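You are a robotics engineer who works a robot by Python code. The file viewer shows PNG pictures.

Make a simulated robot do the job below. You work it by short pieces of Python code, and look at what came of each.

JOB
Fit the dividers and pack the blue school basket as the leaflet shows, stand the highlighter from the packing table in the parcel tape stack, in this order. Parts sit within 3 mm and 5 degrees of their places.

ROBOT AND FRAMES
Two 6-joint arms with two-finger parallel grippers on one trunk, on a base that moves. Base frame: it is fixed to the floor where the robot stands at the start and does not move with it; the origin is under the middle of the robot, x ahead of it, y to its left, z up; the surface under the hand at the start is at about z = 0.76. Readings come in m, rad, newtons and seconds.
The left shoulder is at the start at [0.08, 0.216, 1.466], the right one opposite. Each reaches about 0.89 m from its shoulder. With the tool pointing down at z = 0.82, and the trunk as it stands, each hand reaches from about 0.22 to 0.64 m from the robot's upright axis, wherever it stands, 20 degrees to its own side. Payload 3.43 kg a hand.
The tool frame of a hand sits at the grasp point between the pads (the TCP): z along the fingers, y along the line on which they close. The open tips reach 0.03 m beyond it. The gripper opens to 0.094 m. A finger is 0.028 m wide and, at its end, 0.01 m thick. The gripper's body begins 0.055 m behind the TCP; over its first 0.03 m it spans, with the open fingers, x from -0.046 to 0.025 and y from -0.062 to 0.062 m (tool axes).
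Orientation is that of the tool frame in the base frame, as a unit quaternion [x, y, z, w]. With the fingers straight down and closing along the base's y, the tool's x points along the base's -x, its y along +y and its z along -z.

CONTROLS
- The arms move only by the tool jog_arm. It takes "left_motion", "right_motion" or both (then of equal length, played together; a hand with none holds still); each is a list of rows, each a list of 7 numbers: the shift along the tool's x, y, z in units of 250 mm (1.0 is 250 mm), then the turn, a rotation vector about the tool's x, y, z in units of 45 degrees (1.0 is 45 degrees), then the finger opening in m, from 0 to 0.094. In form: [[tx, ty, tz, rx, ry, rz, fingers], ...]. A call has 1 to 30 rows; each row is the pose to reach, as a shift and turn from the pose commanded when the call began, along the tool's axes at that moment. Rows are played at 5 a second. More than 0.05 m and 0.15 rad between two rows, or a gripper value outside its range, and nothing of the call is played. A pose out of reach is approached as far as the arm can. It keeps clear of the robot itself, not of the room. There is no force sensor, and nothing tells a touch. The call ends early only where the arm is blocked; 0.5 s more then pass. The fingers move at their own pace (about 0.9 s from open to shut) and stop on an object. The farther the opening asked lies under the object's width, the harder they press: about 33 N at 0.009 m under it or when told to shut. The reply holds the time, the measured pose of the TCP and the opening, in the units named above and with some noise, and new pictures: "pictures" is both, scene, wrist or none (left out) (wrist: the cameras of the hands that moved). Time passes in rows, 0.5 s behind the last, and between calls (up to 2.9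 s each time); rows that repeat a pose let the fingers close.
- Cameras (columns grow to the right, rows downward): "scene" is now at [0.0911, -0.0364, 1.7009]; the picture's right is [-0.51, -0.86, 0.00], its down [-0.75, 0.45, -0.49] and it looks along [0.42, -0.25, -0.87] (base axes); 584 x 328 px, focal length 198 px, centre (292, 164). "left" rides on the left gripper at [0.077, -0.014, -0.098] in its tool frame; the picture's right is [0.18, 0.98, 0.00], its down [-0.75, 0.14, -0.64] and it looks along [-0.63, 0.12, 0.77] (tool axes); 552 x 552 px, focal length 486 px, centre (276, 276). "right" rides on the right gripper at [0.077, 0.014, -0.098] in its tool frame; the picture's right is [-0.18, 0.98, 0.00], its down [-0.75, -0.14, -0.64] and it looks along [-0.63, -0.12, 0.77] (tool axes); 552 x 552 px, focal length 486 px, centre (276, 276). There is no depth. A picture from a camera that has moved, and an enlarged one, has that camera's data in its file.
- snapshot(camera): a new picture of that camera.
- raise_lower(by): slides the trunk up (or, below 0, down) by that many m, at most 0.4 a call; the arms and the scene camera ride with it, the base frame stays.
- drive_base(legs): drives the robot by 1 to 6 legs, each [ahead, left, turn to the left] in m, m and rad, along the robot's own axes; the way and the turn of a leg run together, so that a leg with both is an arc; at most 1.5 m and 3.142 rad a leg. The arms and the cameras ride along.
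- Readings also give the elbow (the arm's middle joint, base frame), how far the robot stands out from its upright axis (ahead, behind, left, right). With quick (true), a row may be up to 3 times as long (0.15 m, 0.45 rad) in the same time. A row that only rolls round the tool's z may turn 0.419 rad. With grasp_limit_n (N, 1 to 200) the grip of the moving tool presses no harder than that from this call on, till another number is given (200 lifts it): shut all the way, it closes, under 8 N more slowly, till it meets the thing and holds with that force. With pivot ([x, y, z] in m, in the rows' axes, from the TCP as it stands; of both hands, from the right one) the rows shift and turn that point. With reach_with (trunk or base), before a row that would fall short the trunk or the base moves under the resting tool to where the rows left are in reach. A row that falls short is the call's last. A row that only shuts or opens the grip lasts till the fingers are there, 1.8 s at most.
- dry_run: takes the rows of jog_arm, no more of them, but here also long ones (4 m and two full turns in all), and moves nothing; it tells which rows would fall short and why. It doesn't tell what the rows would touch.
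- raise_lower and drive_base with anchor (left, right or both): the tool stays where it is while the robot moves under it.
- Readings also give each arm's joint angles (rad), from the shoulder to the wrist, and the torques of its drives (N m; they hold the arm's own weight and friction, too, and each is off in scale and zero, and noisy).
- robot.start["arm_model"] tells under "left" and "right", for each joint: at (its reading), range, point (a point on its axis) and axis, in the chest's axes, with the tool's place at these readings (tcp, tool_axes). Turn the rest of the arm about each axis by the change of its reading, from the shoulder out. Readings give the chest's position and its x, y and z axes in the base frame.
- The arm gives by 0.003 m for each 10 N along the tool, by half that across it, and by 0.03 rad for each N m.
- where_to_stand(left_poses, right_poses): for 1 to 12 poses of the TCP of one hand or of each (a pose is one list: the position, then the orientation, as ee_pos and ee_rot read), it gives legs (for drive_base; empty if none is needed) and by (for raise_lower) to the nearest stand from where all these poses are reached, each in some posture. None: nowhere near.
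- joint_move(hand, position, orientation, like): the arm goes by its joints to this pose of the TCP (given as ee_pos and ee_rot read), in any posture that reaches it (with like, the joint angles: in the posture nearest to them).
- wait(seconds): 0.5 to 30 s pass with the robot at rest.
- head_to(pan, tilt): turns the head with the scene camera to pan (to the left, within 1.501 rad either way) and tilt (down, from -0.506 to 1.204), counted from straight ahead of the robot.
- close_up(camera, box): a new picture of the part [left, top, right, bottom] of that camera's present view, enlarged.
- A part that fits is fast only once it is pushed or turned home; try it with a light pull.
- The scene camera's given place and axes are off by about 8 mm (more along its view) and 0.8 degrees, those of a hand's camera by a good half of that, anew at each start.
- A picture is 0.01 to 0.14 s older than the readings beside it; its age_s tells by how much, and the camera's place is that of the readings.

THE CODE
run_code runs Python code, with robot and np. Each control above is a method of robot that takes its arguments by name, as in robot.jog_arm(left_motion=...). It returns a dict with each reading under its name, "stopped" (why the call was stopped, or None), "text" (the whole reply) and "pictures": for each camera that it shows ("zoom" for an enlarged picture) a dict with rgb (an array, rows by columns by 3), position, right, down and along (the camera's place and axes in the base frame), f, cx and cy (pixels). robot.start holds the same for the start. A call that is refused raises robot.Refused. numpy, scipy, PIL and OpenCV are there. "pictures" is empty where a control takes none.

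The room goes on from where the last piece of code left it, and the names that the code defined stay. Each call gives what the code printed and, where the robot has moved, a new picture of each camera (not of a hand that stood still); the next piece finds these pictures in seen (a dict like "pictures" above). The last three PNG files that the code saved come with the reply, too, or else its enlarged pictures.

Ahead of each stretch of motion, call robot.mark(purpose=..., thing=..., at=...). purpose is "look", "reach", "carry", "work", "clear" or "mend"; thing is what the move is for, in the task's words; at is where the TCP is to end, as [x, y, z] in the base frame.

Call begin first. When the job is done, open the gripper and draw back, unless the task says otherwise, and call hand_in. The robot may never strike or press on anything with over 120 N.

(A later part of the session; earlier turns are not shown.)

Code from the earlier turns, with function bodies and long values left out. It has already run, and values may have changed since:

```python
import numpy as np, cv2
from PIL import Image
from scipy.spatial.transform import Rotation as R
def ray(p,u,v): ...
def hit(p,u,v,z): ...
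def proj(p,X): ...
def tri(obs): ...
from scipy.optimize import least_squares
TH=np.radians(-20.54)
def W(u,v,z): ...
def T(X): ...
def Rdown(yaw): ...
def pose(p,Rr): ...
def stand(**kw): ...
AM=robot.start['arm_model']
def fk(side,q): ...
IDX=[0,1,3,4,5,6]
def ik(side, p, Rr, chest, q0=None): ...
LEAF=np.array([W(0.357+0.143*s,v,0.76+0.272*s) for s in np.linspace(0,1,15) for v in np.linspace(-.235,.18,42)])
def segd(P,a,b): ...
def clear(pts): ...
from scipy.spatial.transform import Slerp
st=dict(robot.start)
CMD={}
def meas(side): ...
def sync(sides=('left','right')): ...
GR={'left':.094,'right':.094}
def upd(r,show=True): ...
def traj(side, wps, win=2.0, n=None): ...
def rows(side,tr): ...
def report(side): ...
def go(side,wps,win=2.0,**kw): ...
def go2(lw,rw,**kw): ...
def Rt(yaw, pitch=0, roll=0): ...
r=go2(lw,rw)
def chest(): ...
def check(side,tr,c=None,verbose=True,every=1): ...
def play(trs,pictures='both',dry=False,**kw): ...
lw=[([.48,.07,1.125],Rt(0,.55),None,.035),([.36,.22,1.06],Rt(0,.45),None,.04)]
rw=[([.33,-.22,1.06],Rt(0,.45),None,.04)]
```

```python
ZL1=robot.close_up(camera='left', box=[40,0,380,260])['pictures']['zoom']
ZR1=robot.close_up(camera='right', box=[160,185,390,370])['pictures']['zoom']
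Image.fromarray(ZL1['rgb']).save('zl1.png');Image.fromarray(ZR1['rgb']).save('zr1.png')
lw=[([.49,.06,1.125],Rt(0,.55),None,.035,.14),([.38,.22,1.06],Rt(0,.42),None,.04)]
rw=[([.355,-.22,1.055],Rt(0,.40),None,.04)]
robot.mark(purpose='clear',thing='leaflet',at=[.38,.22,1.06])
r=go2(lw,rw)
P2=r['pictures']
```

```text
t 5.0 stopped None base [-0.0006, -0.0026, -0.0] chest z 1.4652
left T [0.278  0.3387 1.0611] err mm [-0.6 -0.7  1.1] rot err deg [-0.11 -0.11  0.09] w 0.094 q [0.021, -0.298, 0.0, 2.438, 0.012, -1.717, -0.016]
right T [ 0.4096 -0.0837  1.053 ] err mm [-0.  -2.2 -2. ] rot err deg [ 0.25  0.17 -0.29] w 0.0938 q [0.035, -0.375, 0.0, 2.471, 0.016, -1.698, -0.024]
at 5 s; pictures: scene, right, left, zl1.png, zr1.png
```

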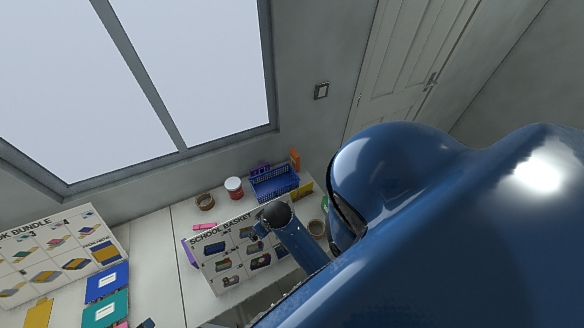

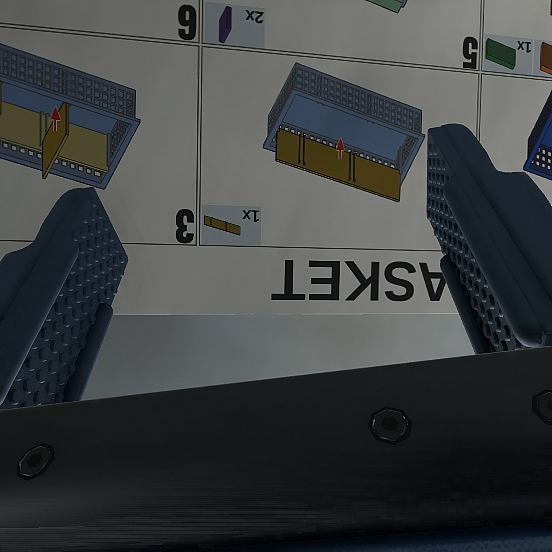

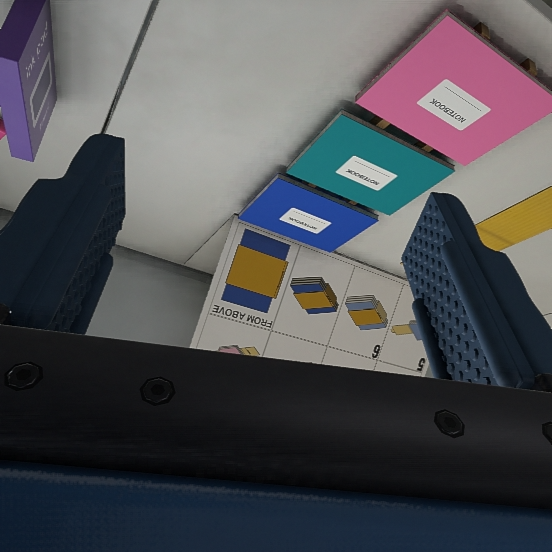

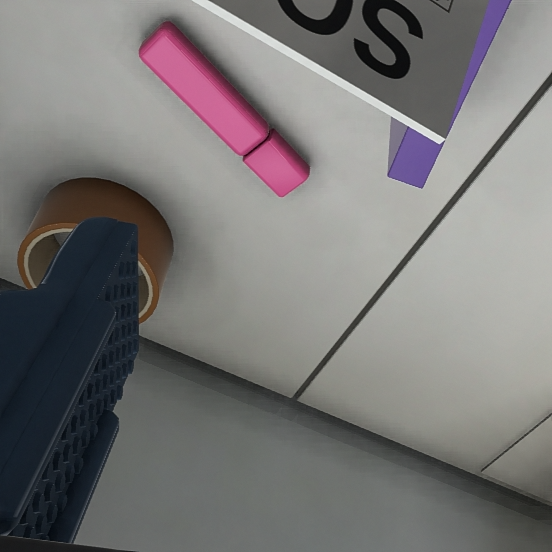

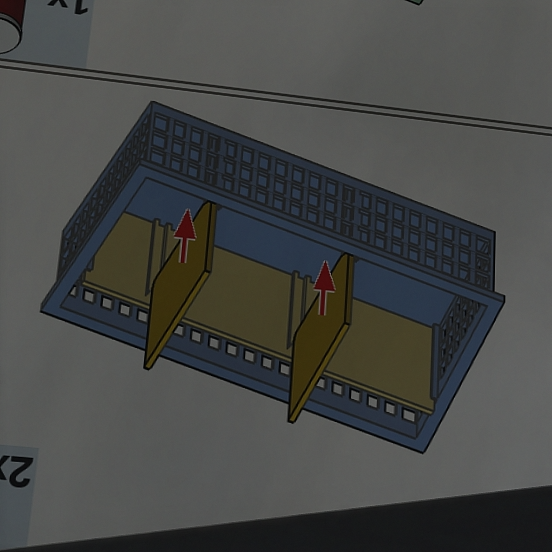

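```python
def bright(im,g=1.0):
    a=im.astype(float);a=a/np.percentile(a,99.5);return (np.clip(a,0,1)**g*255).astype(np.uint8)
def zoom(cam,box,name=None,g=None):
    p=robot.close_up(camera=cam,box=[float(b) for b in box])['pictures']['zoom']
    if name: Image.fromarray(p['rgb'] if g is None else bright(p['rgb'],g)).save(name)
    return p
ZR2=zoom('right',[250,40,440,230],'a.png',.8)
ZS1=zoom('scene',[240,235,305,280],'b.png',.8)
ZS2=zoom('scene',[235,140,345,245],'c.png',.8)
```

```text
at 5 s; pictures: a.png, b.png, c.png
```

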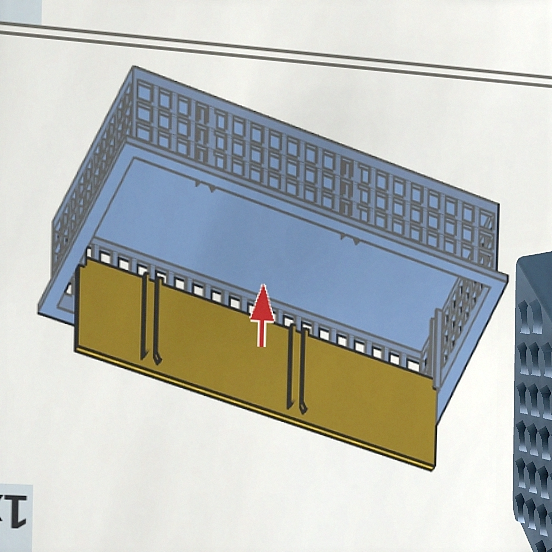

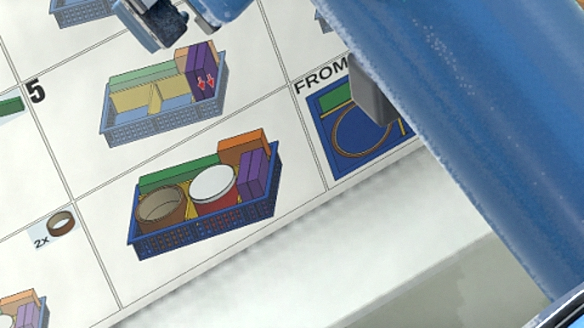

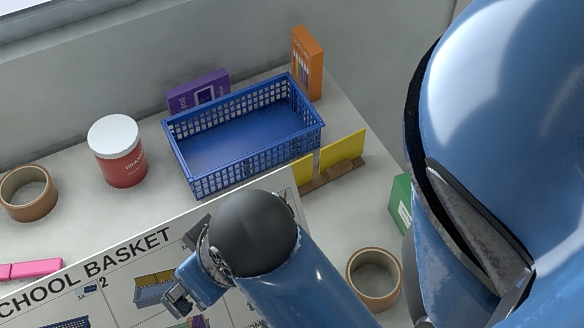

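```python
def basepose():
    x,y,h=st['robot x, y, heading'];t=T([x,y,0]);return t[0],t[1],np.degrees(h-TH)
def leg(a,b):
    h=np.radians(a[2]);th=np.radians(b[2]-a[2]);d=np.array([b[0]-a[0],b[1]-a[1]])
    d=np.array([[np.cos(h),np.sin(h)],[-np.sin(h),np.cos(h)]])@d
    if abs(th)>1e-4:
        Vm=np.array([[np.sin(th),-(1-np.cos(th))],[1-np.cos(th),np.sin(th)]])/th;d=np.linalg.solve(Vm,d)
    return [float(d[0]),float(d[1]),float(th)]
def drive(wps,**kw):
    a=basepose();L=[]
    for b in wps: L.append(leg(a,b));a=b
    print('legs',np.round(L,3))
    r=upd(robot.drive_base(legs=L,**kw));sync();print('base now',np.round(basepose(),4));return r
def tcp_after(side,b):
    a=basepose();t=T(meas(side)[0]);d=t[:2]-a[:2];th=np.radians(b[2]-a[2])
    d=np.array([[np.cos(th),-np.sin(th)],[np.sin(th),np.cos(th)]])@d
    return [float(x) for x in W(b[0]+d[0],b[1]+d[1],t[2])]
robot.mark(purpose='reach',thing='long divider',at=tcp_after('right',(.22,-.86,65)))
r=drive([(-.07,-.5,20.54),(.22,-.86,65)])
print(r['text'])
```

```text
legs [[-0.24  -0.441 -0.   ]
 [-0.032 -0.473  0.776]]
t 12.0 stopped None base [-0.1122, -0.8722, 0.757] chest z 1.4652
base now [ 0.201  -0.8561 63.9129]
t: 12.0
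left_ee_pos: [0.0141, -0.4485, 1.0607]
left_ee_rot: [-0.362, 0.909, 0.075, 0.195]
left_width: 0.094
left_joint angles: [0.019, -0.298, 0.0, 2.436, 0.009, -1.719, -0.014]
left_joint torques: [-0.38, 2.93, 0.54, 7.6, 0.15, 0.38, 0.08]
left_elbow: [-0.2513, -0.7068, 1.1081]
right_ee_pos: [0.2972, -0.7869, 1.0524]
right_ee_rot: [-0.361, 0.911, 0.072, 0.187]
right_width: 0.0938
right_joint angles: [0.028, -0.38, 0.0, 2.471, 0.009, -1.686, -0.023]
right_joint torques: [-0.31, 1.34, -0.23, 6.64, -0.14, 0.46, 0.02]
right_elbow: [0.022, -1.0413, 1.1139]
trunk travel left (down, up): [-0.797, 0.043]
robot x, y, heading: [-0.1122, -0.8722, 0.757]
stands out: [0.406, 0.408, 0.379, 0.376]
chest position: [-0.1107, -0.8696, 1.4652]
chest axes: [[0.7265, 0.6872, -0.0001], [-0.6872, 0.7265, -0.0017], [-0.0011, 0.0014, 1.0]]
head pan, tilt: [-0.85, 0.85]
at 12 s; pictures: scene, right, left
```

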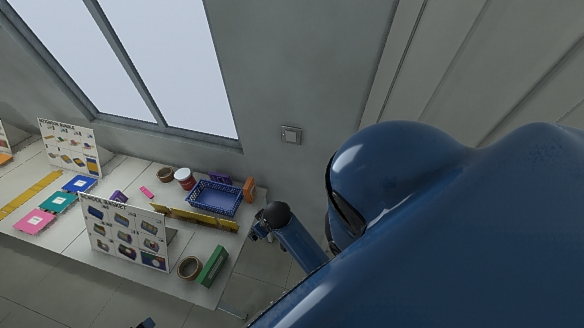

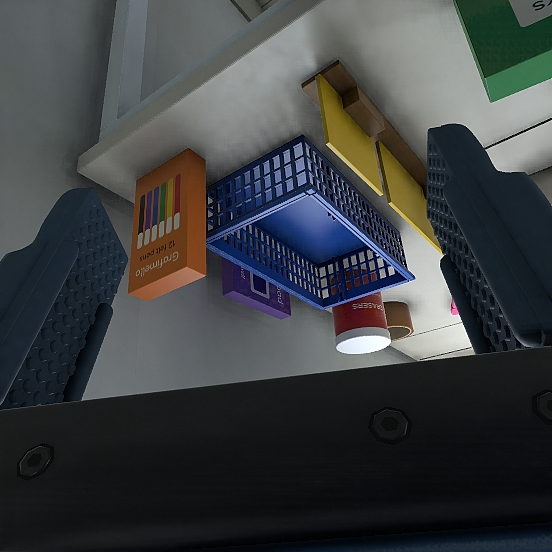

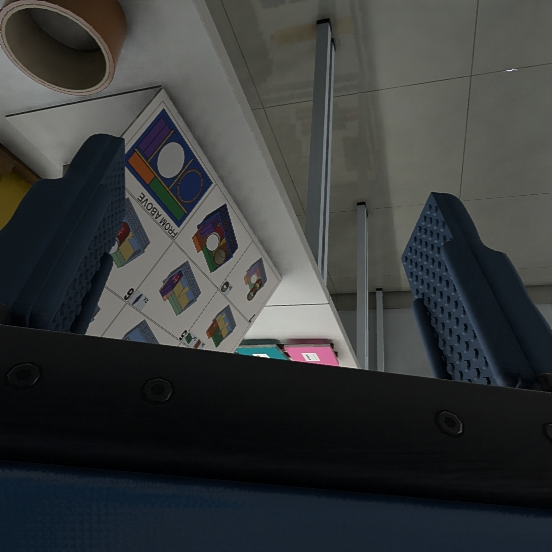

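```python
P3=r['pictures']
ZS3=zoom('scene',[130,160,270,240],'a.png',.8)
ZS4=zoom('scene',[140,215,260,300],'b.png',.8)
ZR3=zoom('right',[115,45,455,385],'c.png',.8)
```

```text
at 12 s; pictures: a.png, b.png, c.png
```

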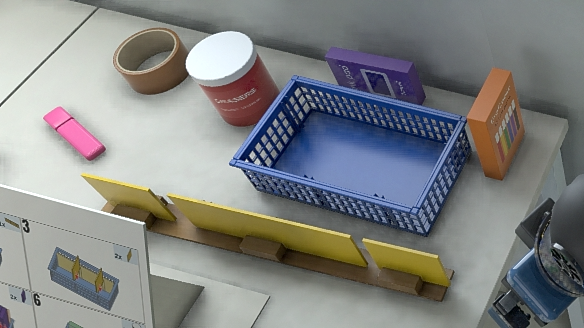

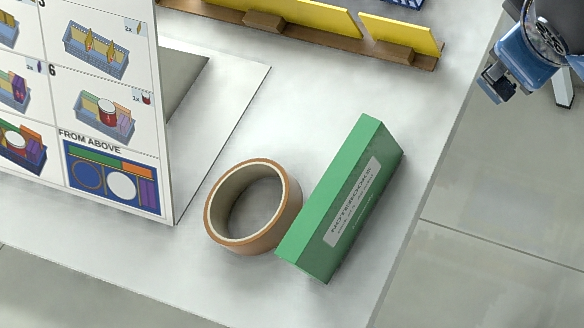

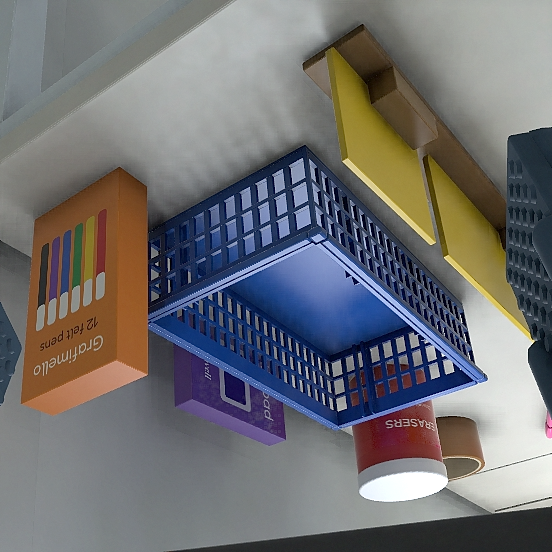

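```python
def tT(*obs):
    X,e=tri(obs);print(T(X),[list(x) for x in e]);return T(X)
print('basket rim FR');tT((ZS3,413,213),(ZR3,319,237),(ZS2,324,125))
print('basket rim FL');tT((ZS3,231,163),(ZR3,486,378),(ZS2,190,181))
print('basket rim BL');tT((ZS3,294,77),(ZR3,339,428),(ZS2,162,122))
print('basket rim BR');tT((ZS3,466,118),(ZS2,290,72))
print('basket bottom FR');tT((ZS3,428,237),(ZR3,305,146))
print('shortA top right');tT((ZS3,437,256),(ZR3,345,161),(ZS2,365,129))
print('shortA top left');tT((ZS3,363,240),(ZR3,431,243),(ZS2,319,149))
print('long top right');tT((ZS3,350,236),(ZR3,447,257),(ZS2,312,153))
for n,(a,b) in dict(longL=(167,194),sBr=(149,189),sBl=(82,174)).items(): print(n,T(hit(ZS3,a,b,.825)))
print('orange top');tT((ZS3,489,123),(ZR3,148,374),(ZS2,323,53));tT((ZS3,510,71),(ZR3,21,402),(ZS2,291,29));tT((ZS3,502,180),(ZR3,119,168),(ZS2,311,101))
print('purple top');tT((ZS3,406,73),(ZR3,175,405),(ZS2,230,75));tT((ZS3,326,56),(ZR3,269,445),(ZS2,167,99))
print('table',T(hit(ZS3,567,121,.76)),T(hit(ZS4,368,327,.76)),T(hit(ZS4,0,243,.76)),T(hit(P3['right'],77,163,.76)))
```

```text
basket rim FR
[ 0.67   -0.3837  0.8263] [[np.float64(1.5), np.float64(-1.7)], [np.float64(6.0), np.float64(-4.0)], [np.float64(-0.5), np.float64(-0.9)]]
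basket rim FL
[ 0.6702 -0.1298  0.8283] [[np.float64(-0.6), np.float64(-1.1)], [np.float64(-0.1), np.float64(-0.9)], [np.float64(0.5), np.float64(0.2)]]
basket rim BL
[ 0.8107 -0.1311  0.8287] [[np.float64(-0.4), np.float64(-1.0)], [np.float64(1.6), np.float64(-2.6)], [np.float64(0.1), np.float64(-1.0)]]
basket rim BR
[ 0.8084 -0.3878  0.8283] [[np.float64(-0.1), np.float64(0.8)], [np.float64(-0.3), np.float64(-0.5)]]
basket bottom FR
[ 0.6748 -0.3824  0.7526] [[np.float64(0.8), np.float64(-1.3)], [np.float64(2.6), np.float64(-1.6)]]
shortA top right
[ 0.6224 -0.4392  0.8353] [[np.float64(0.6), np.float64(-0.5)], [np.float64(3.5), np.float64(-2.9)], [np.float64(-0.5), np.float64(-0.8)]]
shortA top left
[ 0.6192 -0.3467  0.8369] [[np.float64(0.2), np.float64(-2.4)], [np.float64(1.4), np.float64(-1.7)], [np.float64(0.6), np.float64(0.6)]]
long top right
[ 0.6171 -0.3313  0.8398] [[np.float64(-0.3), np.float64(-1.2)], [np.float64(0.4), np.float64(-1.4)], [np.float64(0.3), np.float64(0.1)]]
longL [ 0.6116 -0.08    0.825 ]
sBr [ 0.6116 -0.0541  0.825 ]
sBl [0.6075 0.0405 0.825 ]
orange top
[ 0.7679 -0.4393  0.8992] [[np.float64(-8.8), np.float64(-1.1)], [np.float64(-8.4), np.float64(-11.9)], [np.float64(1.7), np.float64(-2.6)]]
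[ 0.8736 -0.4291  0.8752] [[np.float64(-0.6), np.float64(-5.5)], [np.float64(11.6), np.float64(-14.1)], [np.float64(1.7), np.float64(-3.1)]]
[ 0.7922 -0.4298  0.7308] [[np.float64(0.2), np.float64(-4.9)], [np.float64(4.6), np.float64(-5.9)], [np.float64(1.1), np.float64(0.2)]]
purple top
[ 0.8592 -0.2846  0.835 ] [[np.float64(5.2), np.float64(-3.4)], [np.float64(16.8), np.float64(-9.7)], [np.float64(-0.7), np.float64(-4.3)]]
[ 0.8591 -0.1585  0.8329] [[np.float64(3.3), np.float64(-4.4)], [np.float64(11.9), np.float64(-8.8)], [np.float64(-0.2), np.float64(-3.5)]]
Traceback (most recent call last):
  File "code21", line 15, in <module>
    print('table',T(hit(ZS3,567,121,.76)),T(hit(ZS4,368,327,.76)),T(hit(ZS4,0,243,.76)),T(hit(P3['right'],77,163,.76)))
                                                                                              ~~^^^^^^^^^
KeyError: 'right'
at 12 s; pictures: none, as the robot has not moved
```

```python
P3=dict(seen)
def tT(*obs):
    X,e=tri(obs);print(T(X),[[float(y) for y in x] for x in e]);return T(X)
goal=(.525,-.785,97)
robot.mark(purpose='reach',thing='long divider',at=tcp_after('right',goal))
upd(robot.head_to(pan=-0.25,tilt=1.05))
r=drive([goal])
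print(r['text'])
```

```text
t 13.4 stopped None base [-0.1121, -0.8724, 0.757] chest z 1.4665
legs [[ 0.126 -0.312  0.577]]
t 16.1 stopped None base [0.2149, -0.913, 1.326] chest z 1.4663
base now [ 0.5216 -0.7796 96.5142]
t: 16.1
left_ee_pos: [0.0944, -0.4924, 1.0602]
left_ee_rot: [-0.603, 0.77, 0.127, 0.164]
left_width: 0.094
left_joint angles: [0.019, -0.298, 0.0, 2.436, 0.009, -1.719, -0.014]
left_joint torques: [-1.05, 2.59, 0.52, 7.64, -0.08, 0.38, 0.14]
left_elbow: [0.0123, -0.8516, 1.1091]
right_ee_pos: [0.5174, -0.6244, 1.0521]
right_ee_rot: [-0.603, 0.772, 0.124, 0.158]
right_width: 0.0938
right_joint angles: [0.028, -0.38, 0.0, 2.471, 0.009, -1.686, -0.023]
right_joint torques: [0.53, 1.7, -0.12, 6.54, 0.08, 0.41, -0.05]
right_elbow: [0.4179, -0.9842, 1.1148]
trunk travel left (down, up): [-0.797, 0.043]
robot x, y, heading: [0.2149, -0.913, 1.326]
stands out: [0.406, 0.394, 0.346, 0.34]
chest position: [0.2176, -0.9148, 1.4663]
chest axes: [[0.241, 0.9705, -0.0006], [-0.9705, 0.241, 0.0012], [0.0013, 0.0003, 1.0]]
head pan, tilt: [-0.25, 1.052]
at 16 s; pictures: scene, right, left
```

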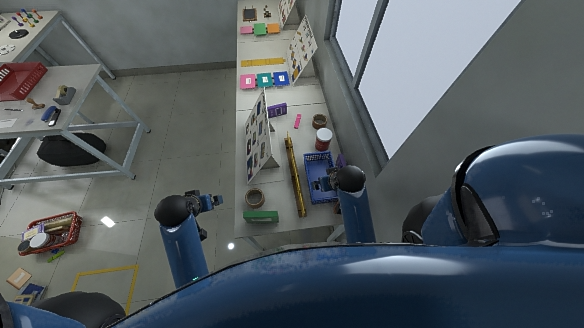

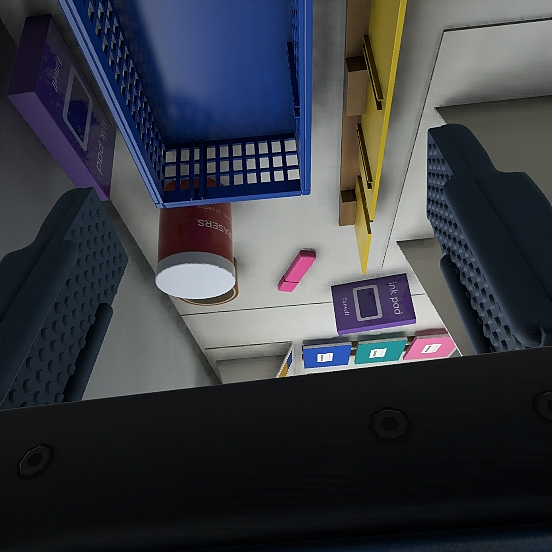

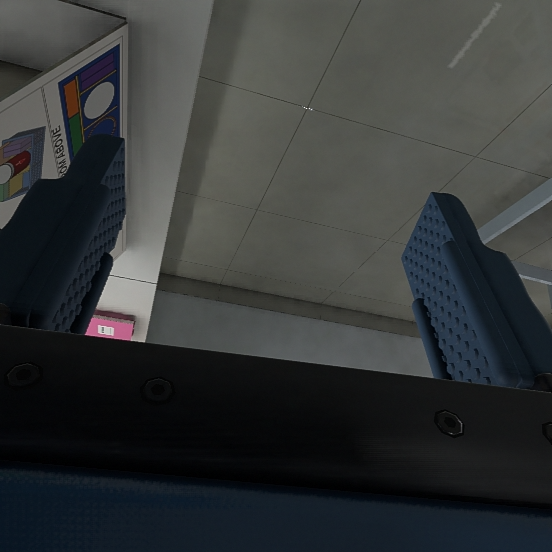

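```python
P4=dict(seen)
ZR4=zoom('right',[140,70,320,250],'a.png',.6)
ZR4b=zoom('right',[270,0,450,300],'b.png',.8)
ZS5=zoom('scene',[230,90,370,235],'c.png',.8)
```

```text
at 16 s; pictures: a.png, b.png, c.png
```

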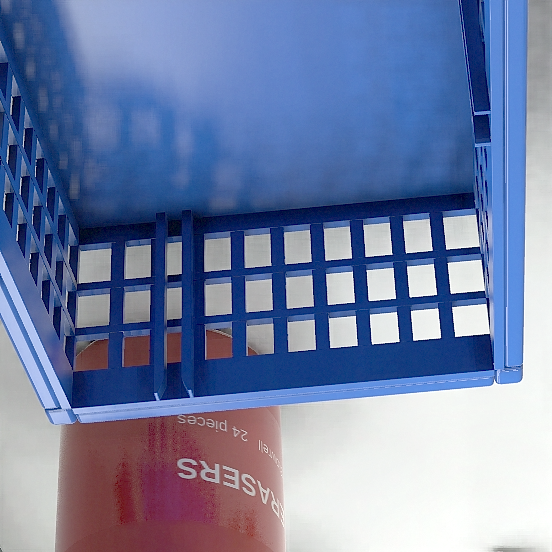

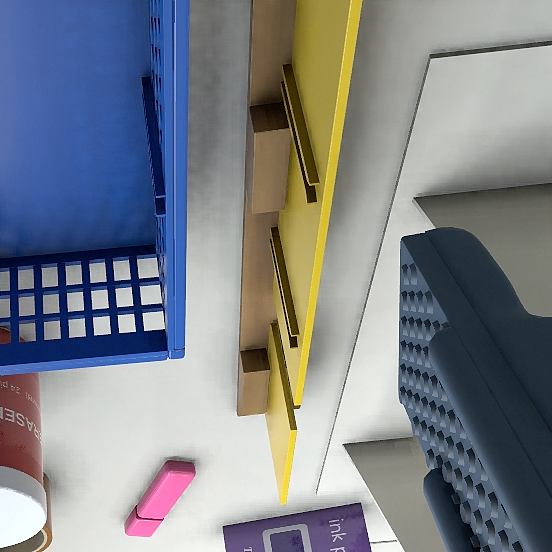

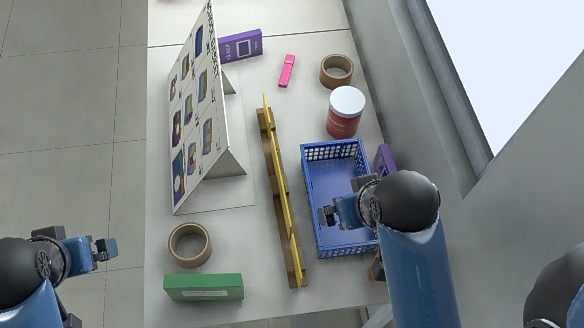

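```python
ps=[]
for i in range(8):
    s=robot.snapshot(camera='right');p=s['pictures']['right'];ps.append(np.r_[p['position'],p['along'],p['right']])
print(s.keys(),s['text']);ps=np.array(ps);print(ps.std(0)*1000)
def Y(deg,pitch=0,roll=0): return Rt(TH+np.radians(deg),np.radians(pitch),np.radians(roll))
wA=[(W(.68,-.30,1.01),Y(140,6),.05,.035,.14),(W(.655,-.235,.985),Y(180,0),.04,.035,.14)]
wB=[(W(.617,-.212,.93),Y(225),.035,.03,.14),(W(.617,-.212,.90),Y(270),.03,.03,.14)]
go('right',wA+wB+[(W(.617,-.212,.84),None,None,.02)],dry=True)
```

```text
dict_keys(['stopped', 'text', 'taken', 'pictures']) taken
[0. 0. 0. 0. 0. 0. 0. 0. 0.]
28 rows; DRY: every row is in reach
right rows 28 ik err 0.0 mm, joint margin 0.06, arm axis-leaflet 0.117 qmin [-0.12 -0.36  0.    0.96  0.   -1.94 -2.9 ] qmax [ 0.05  0.4   0.    2.45  0.09 -1.36 -0.06]
at 16 s; pictures: scene
```

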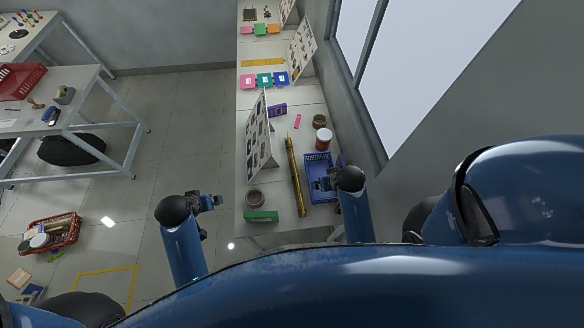

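```python
VIEWS={}
def keep(name,r): VIEWS[name]=dict(pics=r['pictures'],st=dict(st),cmd=dict(CMD));return r
robot.mark(purpose='reach',thing='long divider',at=[float(x) for x in W(.617,-.212,.84)])
r=keep('A',go('right',[(W(.70,-.33,1.015),Y(135,8),.08,.035,.14),(W(.69,-.265,.965),Y(180,0),.07,.035,.14)]))
ZA1=zoom('right',[0,0,276,276],'a.png',.7);ZA2=zoom('right',[276,0,552,276],'b.png',.7)
```

```text
t 19.2 stopped None base [0.2147, -0.913, 1.326] chest z 1.4647
right T [ 0.6881 -0.2648  0.9652] err mm [-1.9  0.2  0.2] rot err deg [ 0.13 -0.09 -0.19] w 0.0708 q [0.019, 0.169, 0.0, 1.695, -0.002, -1.861, -1.473]
at 19 s; pictures: scene, right, a.png, b.png
```

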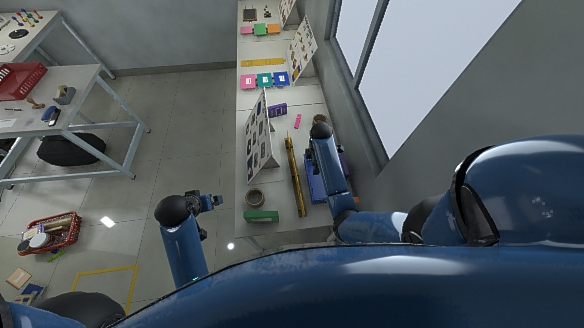

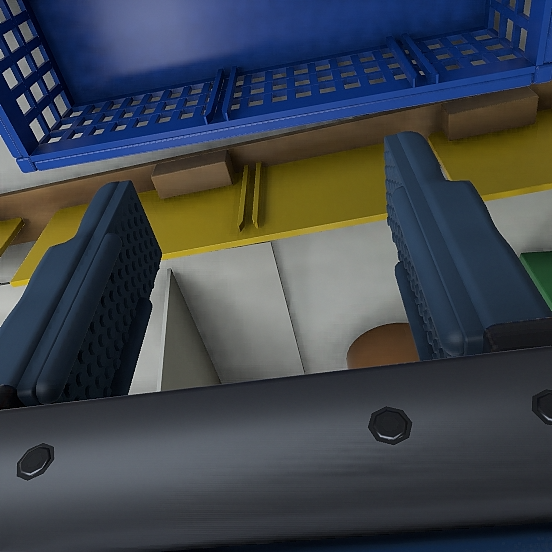

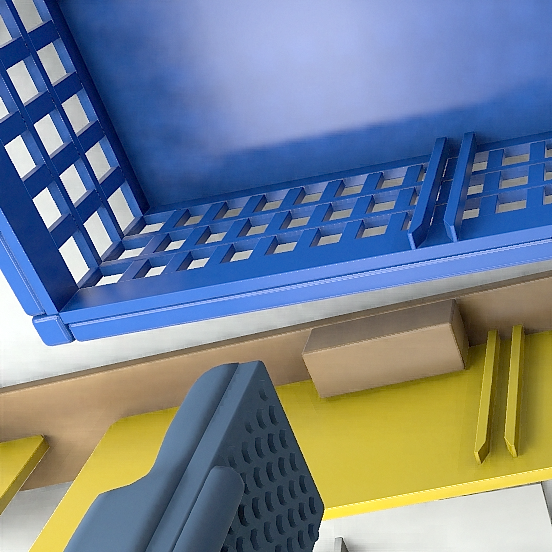

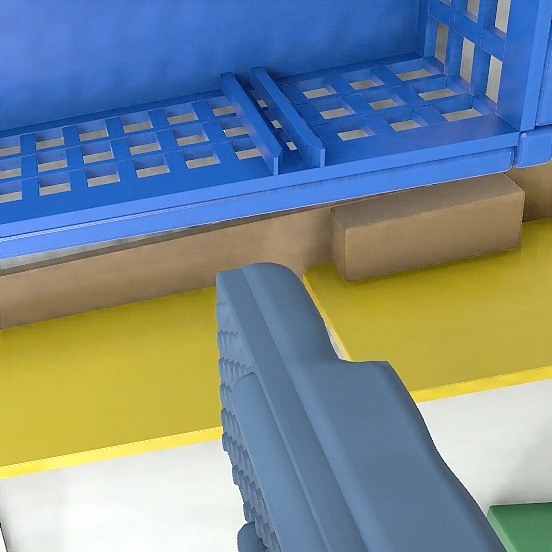

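```python
def hires(cam,k=4,rowsn=3):
    s=552/k;out=np.zeros((552*rowsn,552*k,3),np.uint8);p0=None
    for j in range(rowsn):
        for i in range(k):
            p=robot.close_up(camera=cam,box=[i*s,j*s,(i+1)*s,(j+1)*s])['pictures']['zoom']
            if p0 is None: p0=dict(p)
            assert abs(p['cx']+552*i-p0['cx'])<.6 and abs(p['cy']+552*j-p0['cy'])<.6,(p['cx'],p['cy'],p0['cx'])
            out[j*552:(j+1)*552,i*552:(i+1)*552]=p['rgb']
    p0['rgb']=out;p0['tcp']=meas(cam);p0['w']=st[cam+'_width'];p0['cam']=cam
    return p0
from PIL import ImageDraw
def crop(p,x0,y0,x1,y1,name='a.png',s=None,g=.7,marks=None,lines=None,grid=True):
    im=p['rgb'];x0,y0=max(0,int(x0)),max(0,int(y0));x1,y1=min(im.shape[1],int(x1)),min(im.shape[0],int(y1))
    s=s or 900/max(x1-x0,y1-y0)
    c=bright(im[y0:y1,x0:x1],g);c=cv2.resize(c,None,fx=s,fy=s,interpolation=cv2.INTER_CUBIC if s>1 else cv2.INTER_AREA)
    I=Image.fromarray(c);d=ImageDraw.Draw(I)
    if grid:
        stp=[t for t in (10,20,50,100,200,500) if t*s>=60][0]
        for x in range((x0//stp+1)*stp,x1,stp): d.line([((x-x0)*s,0),((x-x0)*s,8)],fill=(255,0,0));d.text(((x-x0)*s+2,8),str(x),fill=(255,0,0))
        for y in range((y0//stp+1)*stp,y1,stp): d.line([(0,(y-y0)*s),(8,(y-y0)*s)],fill=(255,0,0));d.text((10,(y-y0)*s-5),str(y),fill=(255,0,0))
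    for m in (marks if marks is not None else []):
        x,y=(m[0]-x0)*s,(m[1]-y0)*s;d.line([(x-5,y),(x+5,y)],fill=(255,0,255));d.line([(x,y-5),(x,y+5)],fill=(255,0,255))
    for l in (lines if lines is not None else []):
        d.line([((q[0]-x0)*s,(q[1]-y0)*s) for q in l],fill=(255,0,0))
    if name: I.save(name)
    return I
H={}
H['A']=hires('right');print({a:b for a,b in H['A'].items() if a!='rgb'})
crop(H['A'],0,0,1100,1200,'a.png',s=1);crop(H['A'],1100,0,2208,1200,'b.png',s=1)
```

```text
{'position': array([ 0.6187, -0.5308,  1.0638]), 'right': array([-0.5199, -0.8542, -0.0029]), 'down': array([-0.6564,  0.3973,  0.6413]), 'along': array([-0.5466,  0.3354, -0.7673]), 'f': 1943.0, 'cx': 1104.0, 'cy': 1104.0, 'age_s': 0.104, 'tcp': (array([ 0.5514, -0.4894,  0.9652]), Rotation.from_matrix(array([[ 0.9352, -0.354 ,  0.0023],
                            [-0.354 , -0.9352,  0.0016],
                            [ 0.0016, -0.0023, -1.    ]]))), 'w': 0.0708, 'cam': 'right'}
at 19 s; pictures: a.png, b.png
```

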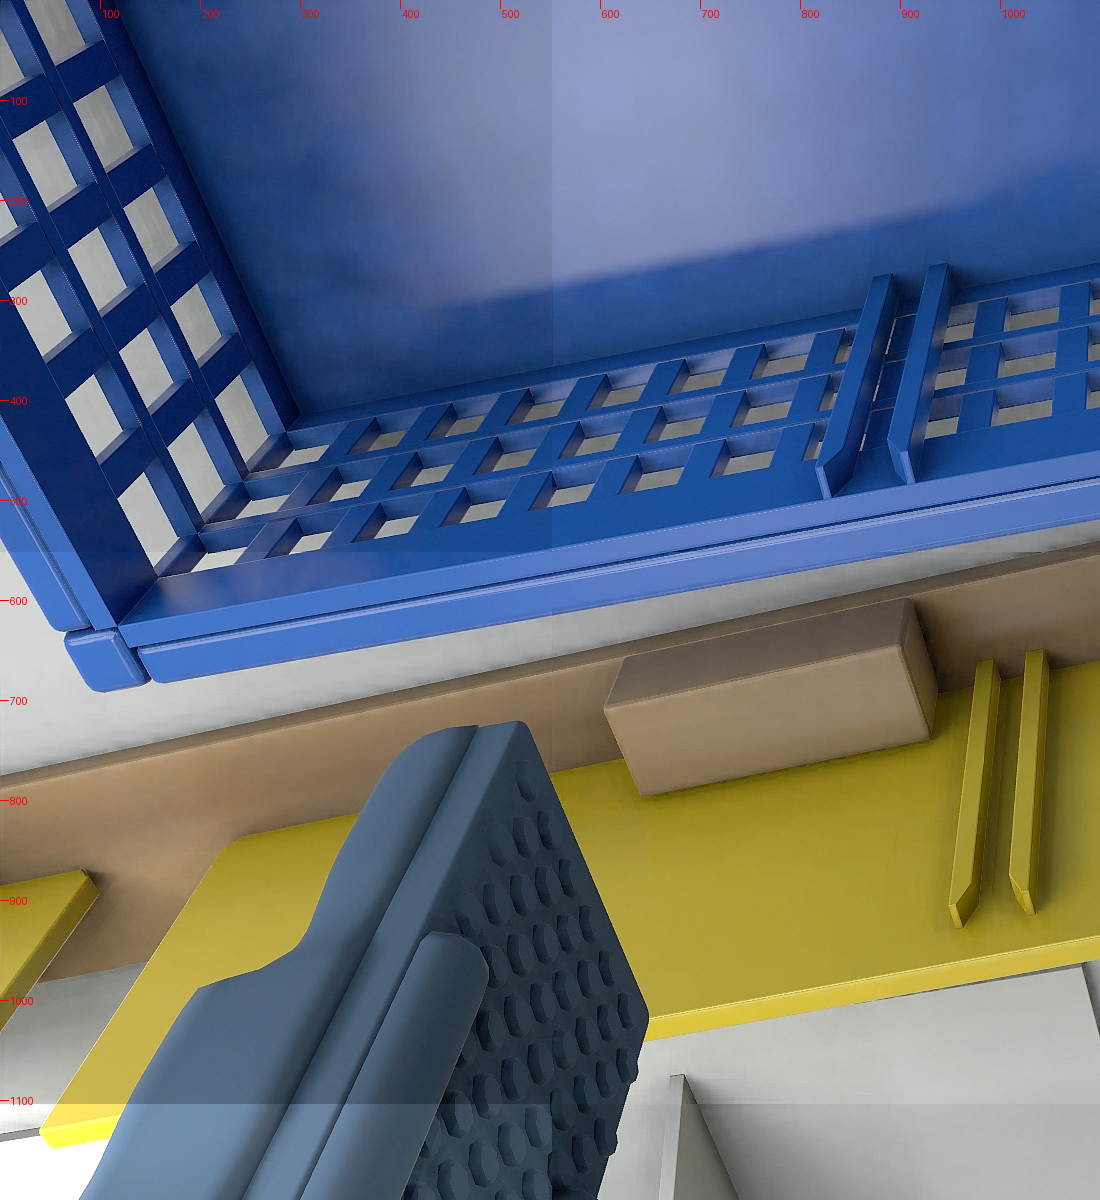

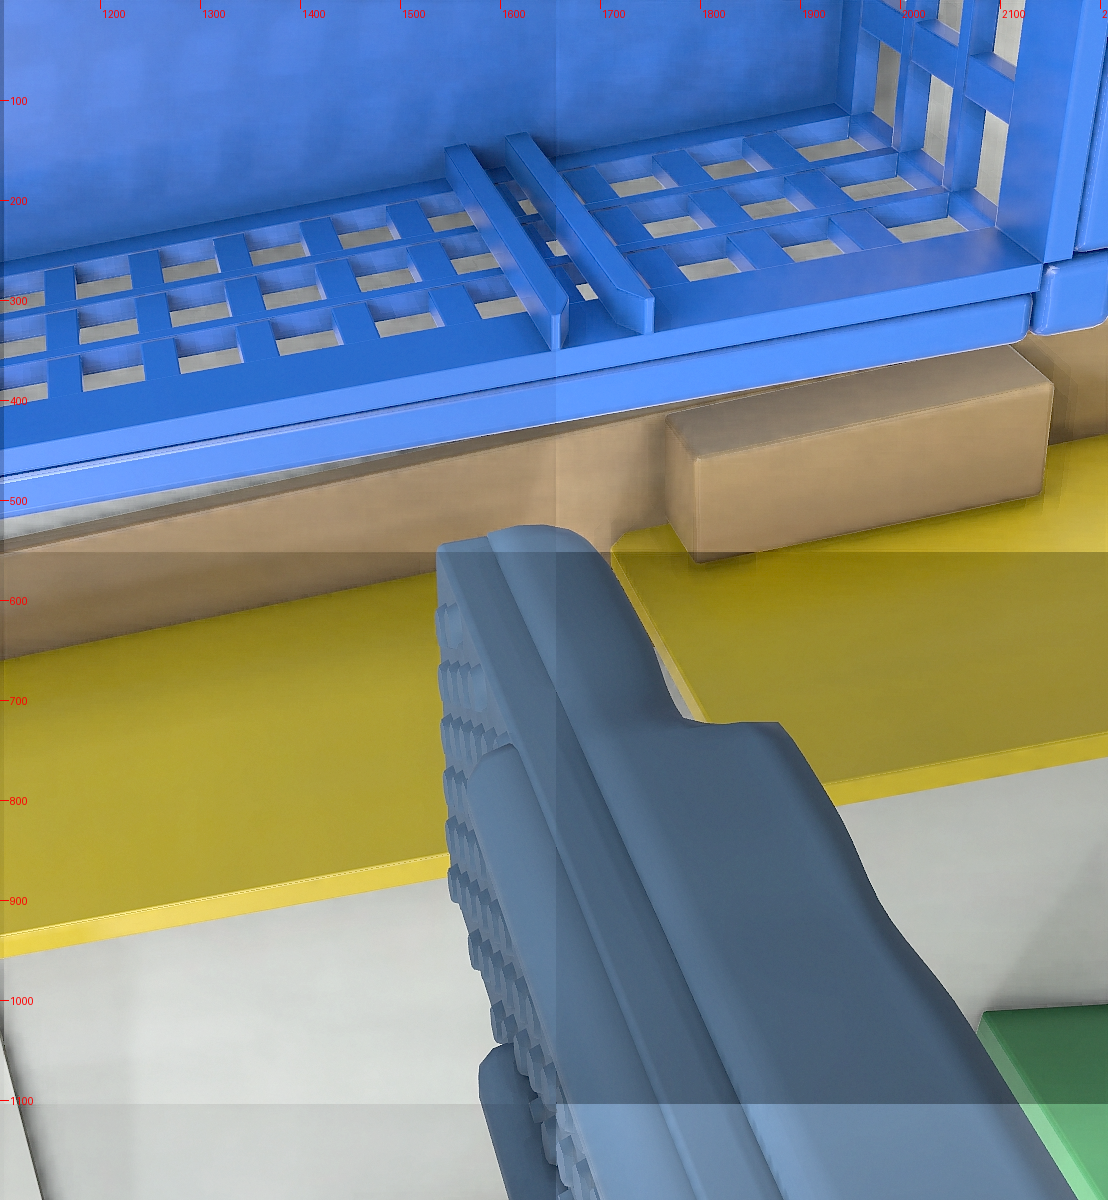

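```python
tT((H['A'],120,626),(ZR4,494,370))
tT((H['A'],300,416),(ZR4,474,192))
tT((H['A'],45,1140),(ZR4b,298,408))
r=keep('B',go('right',[(W(.665,-.225,.945),Y(261,0),.06,.035,.14)]))
H['B']=hires('right')
crop(H['B'],0,0,1100,1500,'a.png',s=.8);crop(H['B'],1100,0,2208,1500,'b.png',s=.8)
```

```text
[ 0.6771 -0.1306  0.8267] [[0.9, -9.2], [3.2, 2.0]]
[ 0.6768 -0.1298  0.751 ] [[0.2, -6.4], [2.6, 1.3]]
[ 0.6058 -0.0848  0.8402] [[1.3, -4.9], [1.0, 1.0]]
t 22.2 stopped None base [0.2147, -0.913, 1.326] chest z 1.4647
right T [ 0.665  -0.2255  0.9455] err mm [-0.  -0.5  0.5] rot err deg [-0.27  0.22 -0.2 ] w 0.0607 q [-0.024, 0.286, 0.0, 1.471, 0.002, -1.759, -2.841]
at 22 s; pictures: scene, right, a.png, b.png
```

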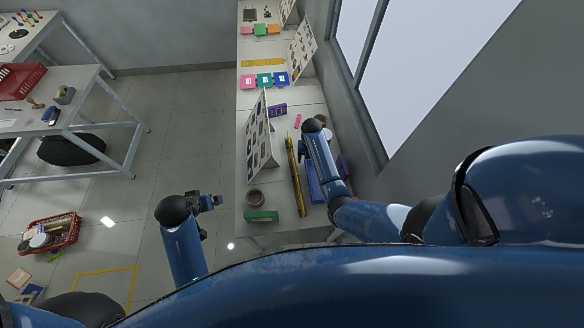

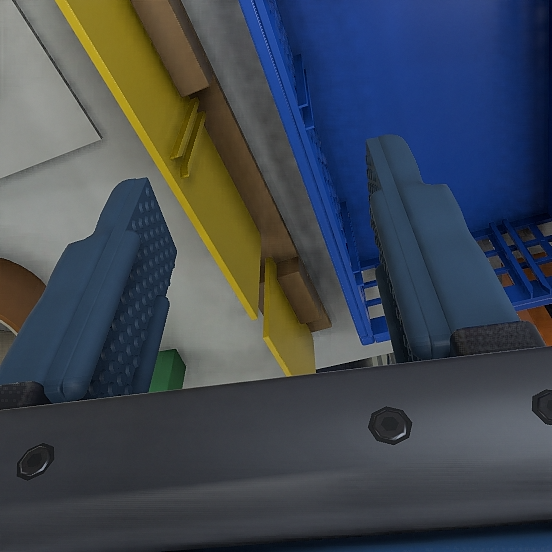

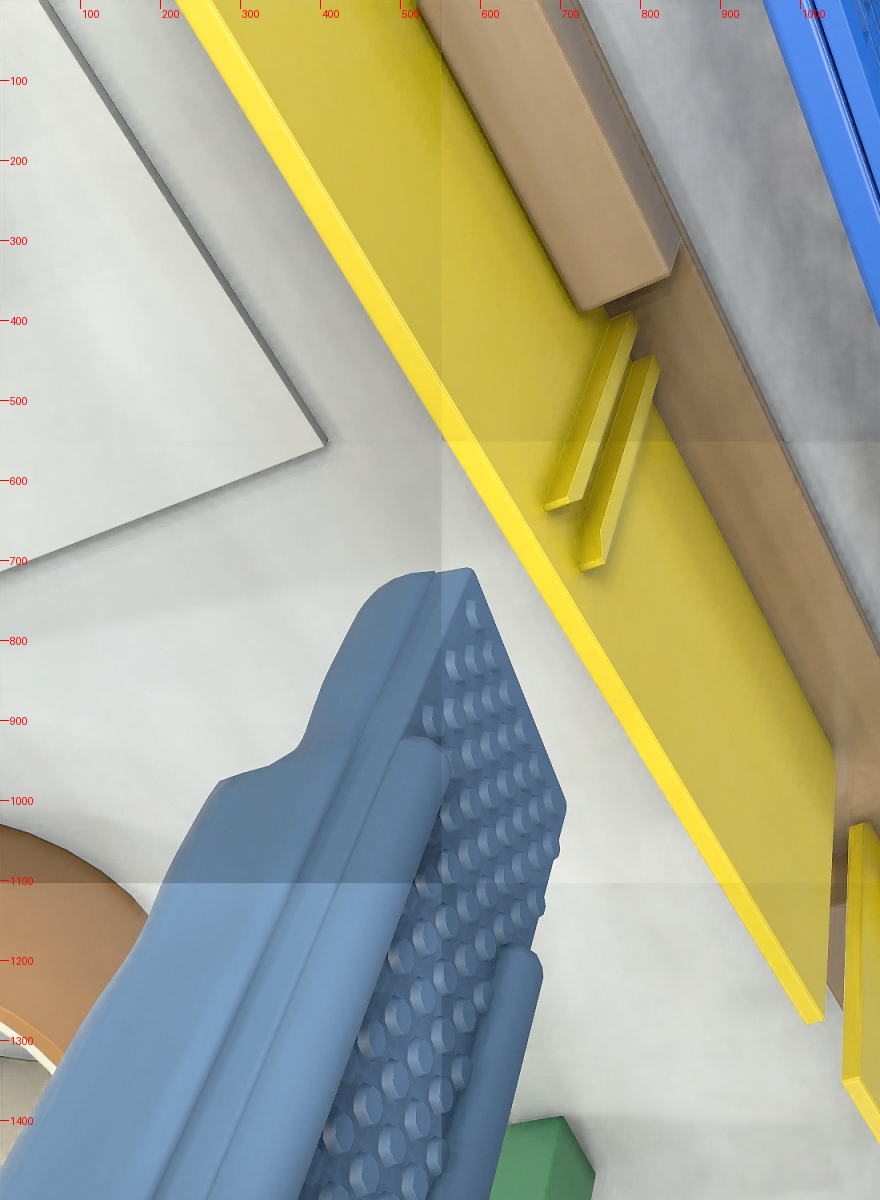

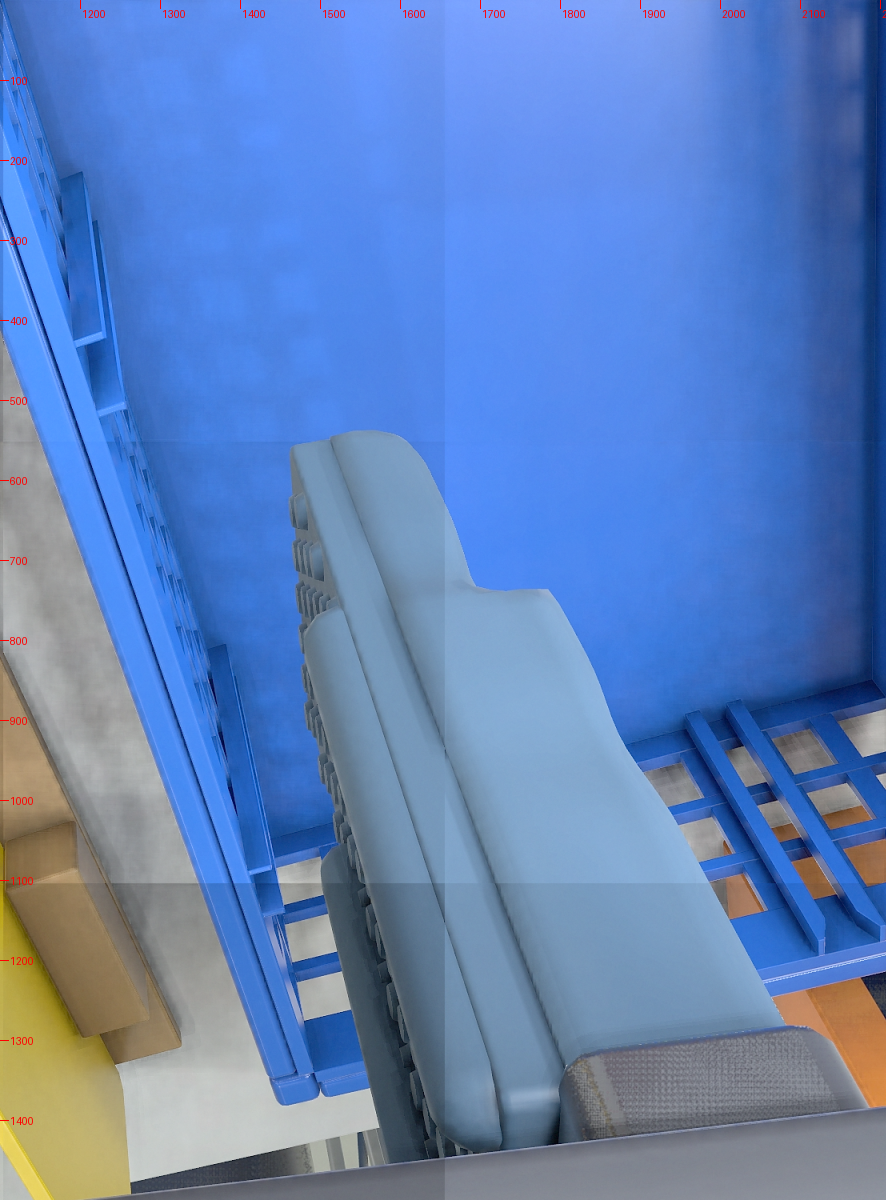

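```python
def camR(p): 
    M=np.array([p['right'],p['down'],p['along']]).T;u,s,vt=np.linalg.svd(M);return R.from_matrix(u@vt)
NOM={}
for s_ in ('left','right'):
    p=robot.start['pictures'][s_];tp=np.array(robot.start[s_+'_ee_pos']);tq=R.from_quat(robot.start[s_+'_ee_rot'])
    NOM[s_]=(tq.inv().apply(p['position']-tp),tq.inv()*camR(p))
p=H['A'];NOM['right']=(p['tcp'][1].inv().apply(p['position']-p['tcp'][0]),p['tcp'][1].inv()*camR(p));print(NOM['right'][0],NOM['right'][1].as_matrix().T)
CAL={'left':np.zeros(6),'right':np.zeros(6)}
def toolpose(p,side):
    Rt_=camR(p)*NOM[side][1].inv();return p['position']-Rt_.apply(NOM[side][0]),Rt_
def fix(p,side='right',cal=None,dv=np.zeros(6)):
    cal=CAL[side] if cal is None else cal
    tp,tq=toolpose(p,side);tp=tp+dv[:3];tq=R.from_rotvec(dv[3:])*tq
    M=(tq*R.from_rotvec(cal[3:])*NOM[side][1]).as_matrix()
    o=dict(p);o.update(position=tp+tq.apply(NOM[side][0]+cal[:3]),right=M[:,0],down=M[:,1],along=M[:,2],tp=tp,tq=tq);return o
OBS=[] # (point, pose id, picture, u, v)
def ob(view,pic,**pts):
    for k,(u,v) in pts.items(): OBS.append((k,view,pic,u,v))
ob('A',H['A'],FLtop=(120,626),FLfl=(300,416),FRtop=(2042,262),FRfl=(1936,103),r1a=(817,465),r1aw=(830,497),r1b=(903,452),r1bw=(912,483),r1abot=(875,276),
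   r2a=(1653,314),r2aw=(1655,349),r2b=(1753,298),r2abot=(1545,148),la=(950,905),law=(958,926),lb=(1025,893),lbw=(1035,914),labot=(978,661),lbbot=(1029,651),
   LL=(40,1132),foot=(1083,963),m1=(605,708),m2=(902,644),m3=(932,738),m4=(643,796),a1=(1795,458),a2=(2152,383),a3=(2142,494),a4=(1797,562))
ob('B',H['B'],foot=(407,556),la=(711,627),law=(682,638),lb=(755,705),lbw=(726,715),labot=(790,390),lbbot=(817,445),m2=(836,343),m3=(732,389),
   a1=(1196,1084),a4=(1112,1110),a2=(1284,1275),a3=(1205,1295),r1a=(1230,421),r1aw=(1196,434),r1b=(1256,510),r1bw=(1225,520),r1abot=(1200,215),r2a=(1441,1086),r2aw=(1412,1092),r2b=(1455,1141),r2abot=(1382,805),FRtop=(1485,1310))
ob('P4',ZR4,FLtop=(494,370),FLfl=(474,192),r1b=(475,114),r1a=(476,145))
ob('P4',ZR4b,LL=(295,408),foot=(430,57),m2=(255,132),m1=(252,213),m4=(282,210),lb=(308,185),la=(307,202))
FOBS=[] # finger corners: (picture, sign, which, u, v, width)
FOBS+=[(H['A'],-1,0,523,724,.0708),(H['A'],1,0,1538,546,.0708),(H['A'],-1,1,648,1018,.0708),(H['B'],-1,0,589,711,.0607),(H['B'],1,0,1464,558,.0607),(H['B'],-1,1,708,1007,.0607),
       (ZR4b,1,0,401,238,.0938),(ZR4b,1,1,400,402,.0938)]
def BA(side='right',OBS=OBS,FOBS=FOBS,sp=.0006,sr=.002,verbose=True,loose={}):
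    names=sorted({o[0] for o in OBS if sum(q[0]==o[0] for q in OBS)>1});views=sorted({o[1] for o in OBS});O=[o for o in OBS if o[0] in names]
    X0=np.array([tri([(o[2],o[3],o[4]) for o in O if o[0]==n])[0] for n in names])
    def un(x): return x[:6],x[6:10],x[10:10+6*len(views)].reshape(-1,6),x[10+6*len(views):].reshape(-1,3)
    def res(x,split=False):
        cal,fg,dv,X=un(x);r=[];cache={}
        for n,vw,p,u,v in O:
            if id(p) not in cache: cache[id(p)]=fix(p,side,cal,dv[views.index(vw)])
            r.append((proj(cache[id(p)],X[names.index(n)])-[u,v])/(3. if p['f']>1500 else 2.))
        rf=[]
        for p,sg,wh,u,v,w in FOBS:
            pf=fix(p,side,cal);P_=pf['tp']+pf['tq'].apply([fg[0]+(fg[3] if wh==0 else -fg[3]),sg*(w/2+fg[1]),fg[2]]);rf.append((proj(pf,P_)-[u,v])/4.)
        if split: return np.array(r),np.array(rf)
        sc=np.array([loose.get(v,1.) for v in views])[:,None]
        return np.r_[np.ravel(r),np.ravel(rf),cal[:3]/.003,cal[3:]/.006,(dv[:,:3]/sp/sc).ravel(),(dv[:,3:]/sr/sc).ravel(),fg[0]/.0007,fg[1]/.001,(fg[2]-.03)/.001,(fg[3]-.0125)/.003]
    x0=np.r_[CAL[side],0,0,.03,.0125,np.zeros(6*len(views)),X0.ravel()]
    s=least_squares(res,x0,loss='soft_l1',x_scale=.001);cal,fg,dv,X=un(s.x);r,rf=res(s.x,True)
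    cov=np.linalg.pinv(s.jac.T@s.jac);sd=np.sqrt(np.diag(cov))
    print('cal mm',cal[:3]*1000,'deg',np.degrees(cal[3:]),'sd',sd[:3]*1000,np.degrees(sd[3:6]),'finger',fg,'rms',r.std(),rf.std() if len(rf) else 0)
    for v,d in zip(views,dv): print(' view',v,np.round(T(d[:3])*1000,1),np.round(np.degrees(T(d[3:])),2))
    for o,e in zip(O,r):
        if np.abs(e).max()>1.6: print('  big',o[0],o[1],e.round(1))
    if verbose:
        for n,x in zip(names,X): print('  ',n,T(x))
    return cal,dict(zip(views,dv)),dict(zip(names,X))
cal,DV,PT=BA()
```

```text
[ 0.0778  0.0147 -0.0985] [[-0.1839  0.983   0.0004]
 [-0.7535 -0.1407 -0.6422]
 [-0.6312 -0.1183  0.7666]]
cal mm [-3.6951  3.4269  2.8141] deg [ 0.1508 -0.0615  0.0019] sd [1.4416 0.5616 2.1353] [0.13   0.2005 0.202 ] finger [-0.0001  0.0011  0.0299  0.0138] rms 0.5771535138169305 0.5154689181541859
 view A [-0.6 -0.4 -0. ] [ 0.03 -0.03  0.02]
 view B [ 0.8  0.4 -0.1] [-0.02  0.01  0.01]
 view P4 [-0.1  0.1  0.1] [ 0.01  0.03 -0.  ]
  big FRtop B [ 1.6 -4.8]
   FLfl [ 0.6755 -0.1391  0.7631]
   FLtop [ 0.6758 -0.1403  0.8359]
   FRtop [ 0.6762 -0.3722  0.8358]
   LL [ 0.6087 -0.0956  0.8476]
   a1 [ 0.6352 -0.3605  0.7829]
   a2 [ 0.6367 -0.41    0.7828]
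   a3 [ 0.6204 -0.4108  0.7829]
   a4 [ 0.6194 -0.3611  0.7834]
   foot [ 0.5505 -0.2378  0.7622]
   la [ 0.6174 -0.2338  0.8385]
   labot [ 0.6173 -0.2334  0.7666]
   law [ 0.6138 -0.2339  0.8388]
   lb [ 0.6179 -0.2442  0.8391]
   lbbot [ 0.6174 -0.242   0.7661]
   lbw [ 0.6137 -0.2446  0.8382]
   m1 [ 0.6285 -0.1758  0.7833]
   m2 [ 0.6304 -0.2251  0.7833]
   m3 [ 0.6147 -0.2259  0.7839]
   m4 [ 0.6133 -0.1773  0.7854]
   r1a [ 0.6793 -0.2323  0.8356]
   r1abot [ 0.6788 -0.2319  0.7623]
   r1aw [ 0.6754 -0.2326  0.8354]
   r1b [ 0.6791 -0.2427  0.8357]
   r1bw [ 0.6754 -0.2427  0.8357]
   r2a [ 0.6789 -0.3297  0.8358]
   r2abot [ 0.6784 -0.3297  0.7629]
   r2aw [ 0.6748 -0.33    0.8352]
   r2b [ 0.6783 -0.3409  0.835 ]
at 22 s; pictures: none, as the robot has not moved
```

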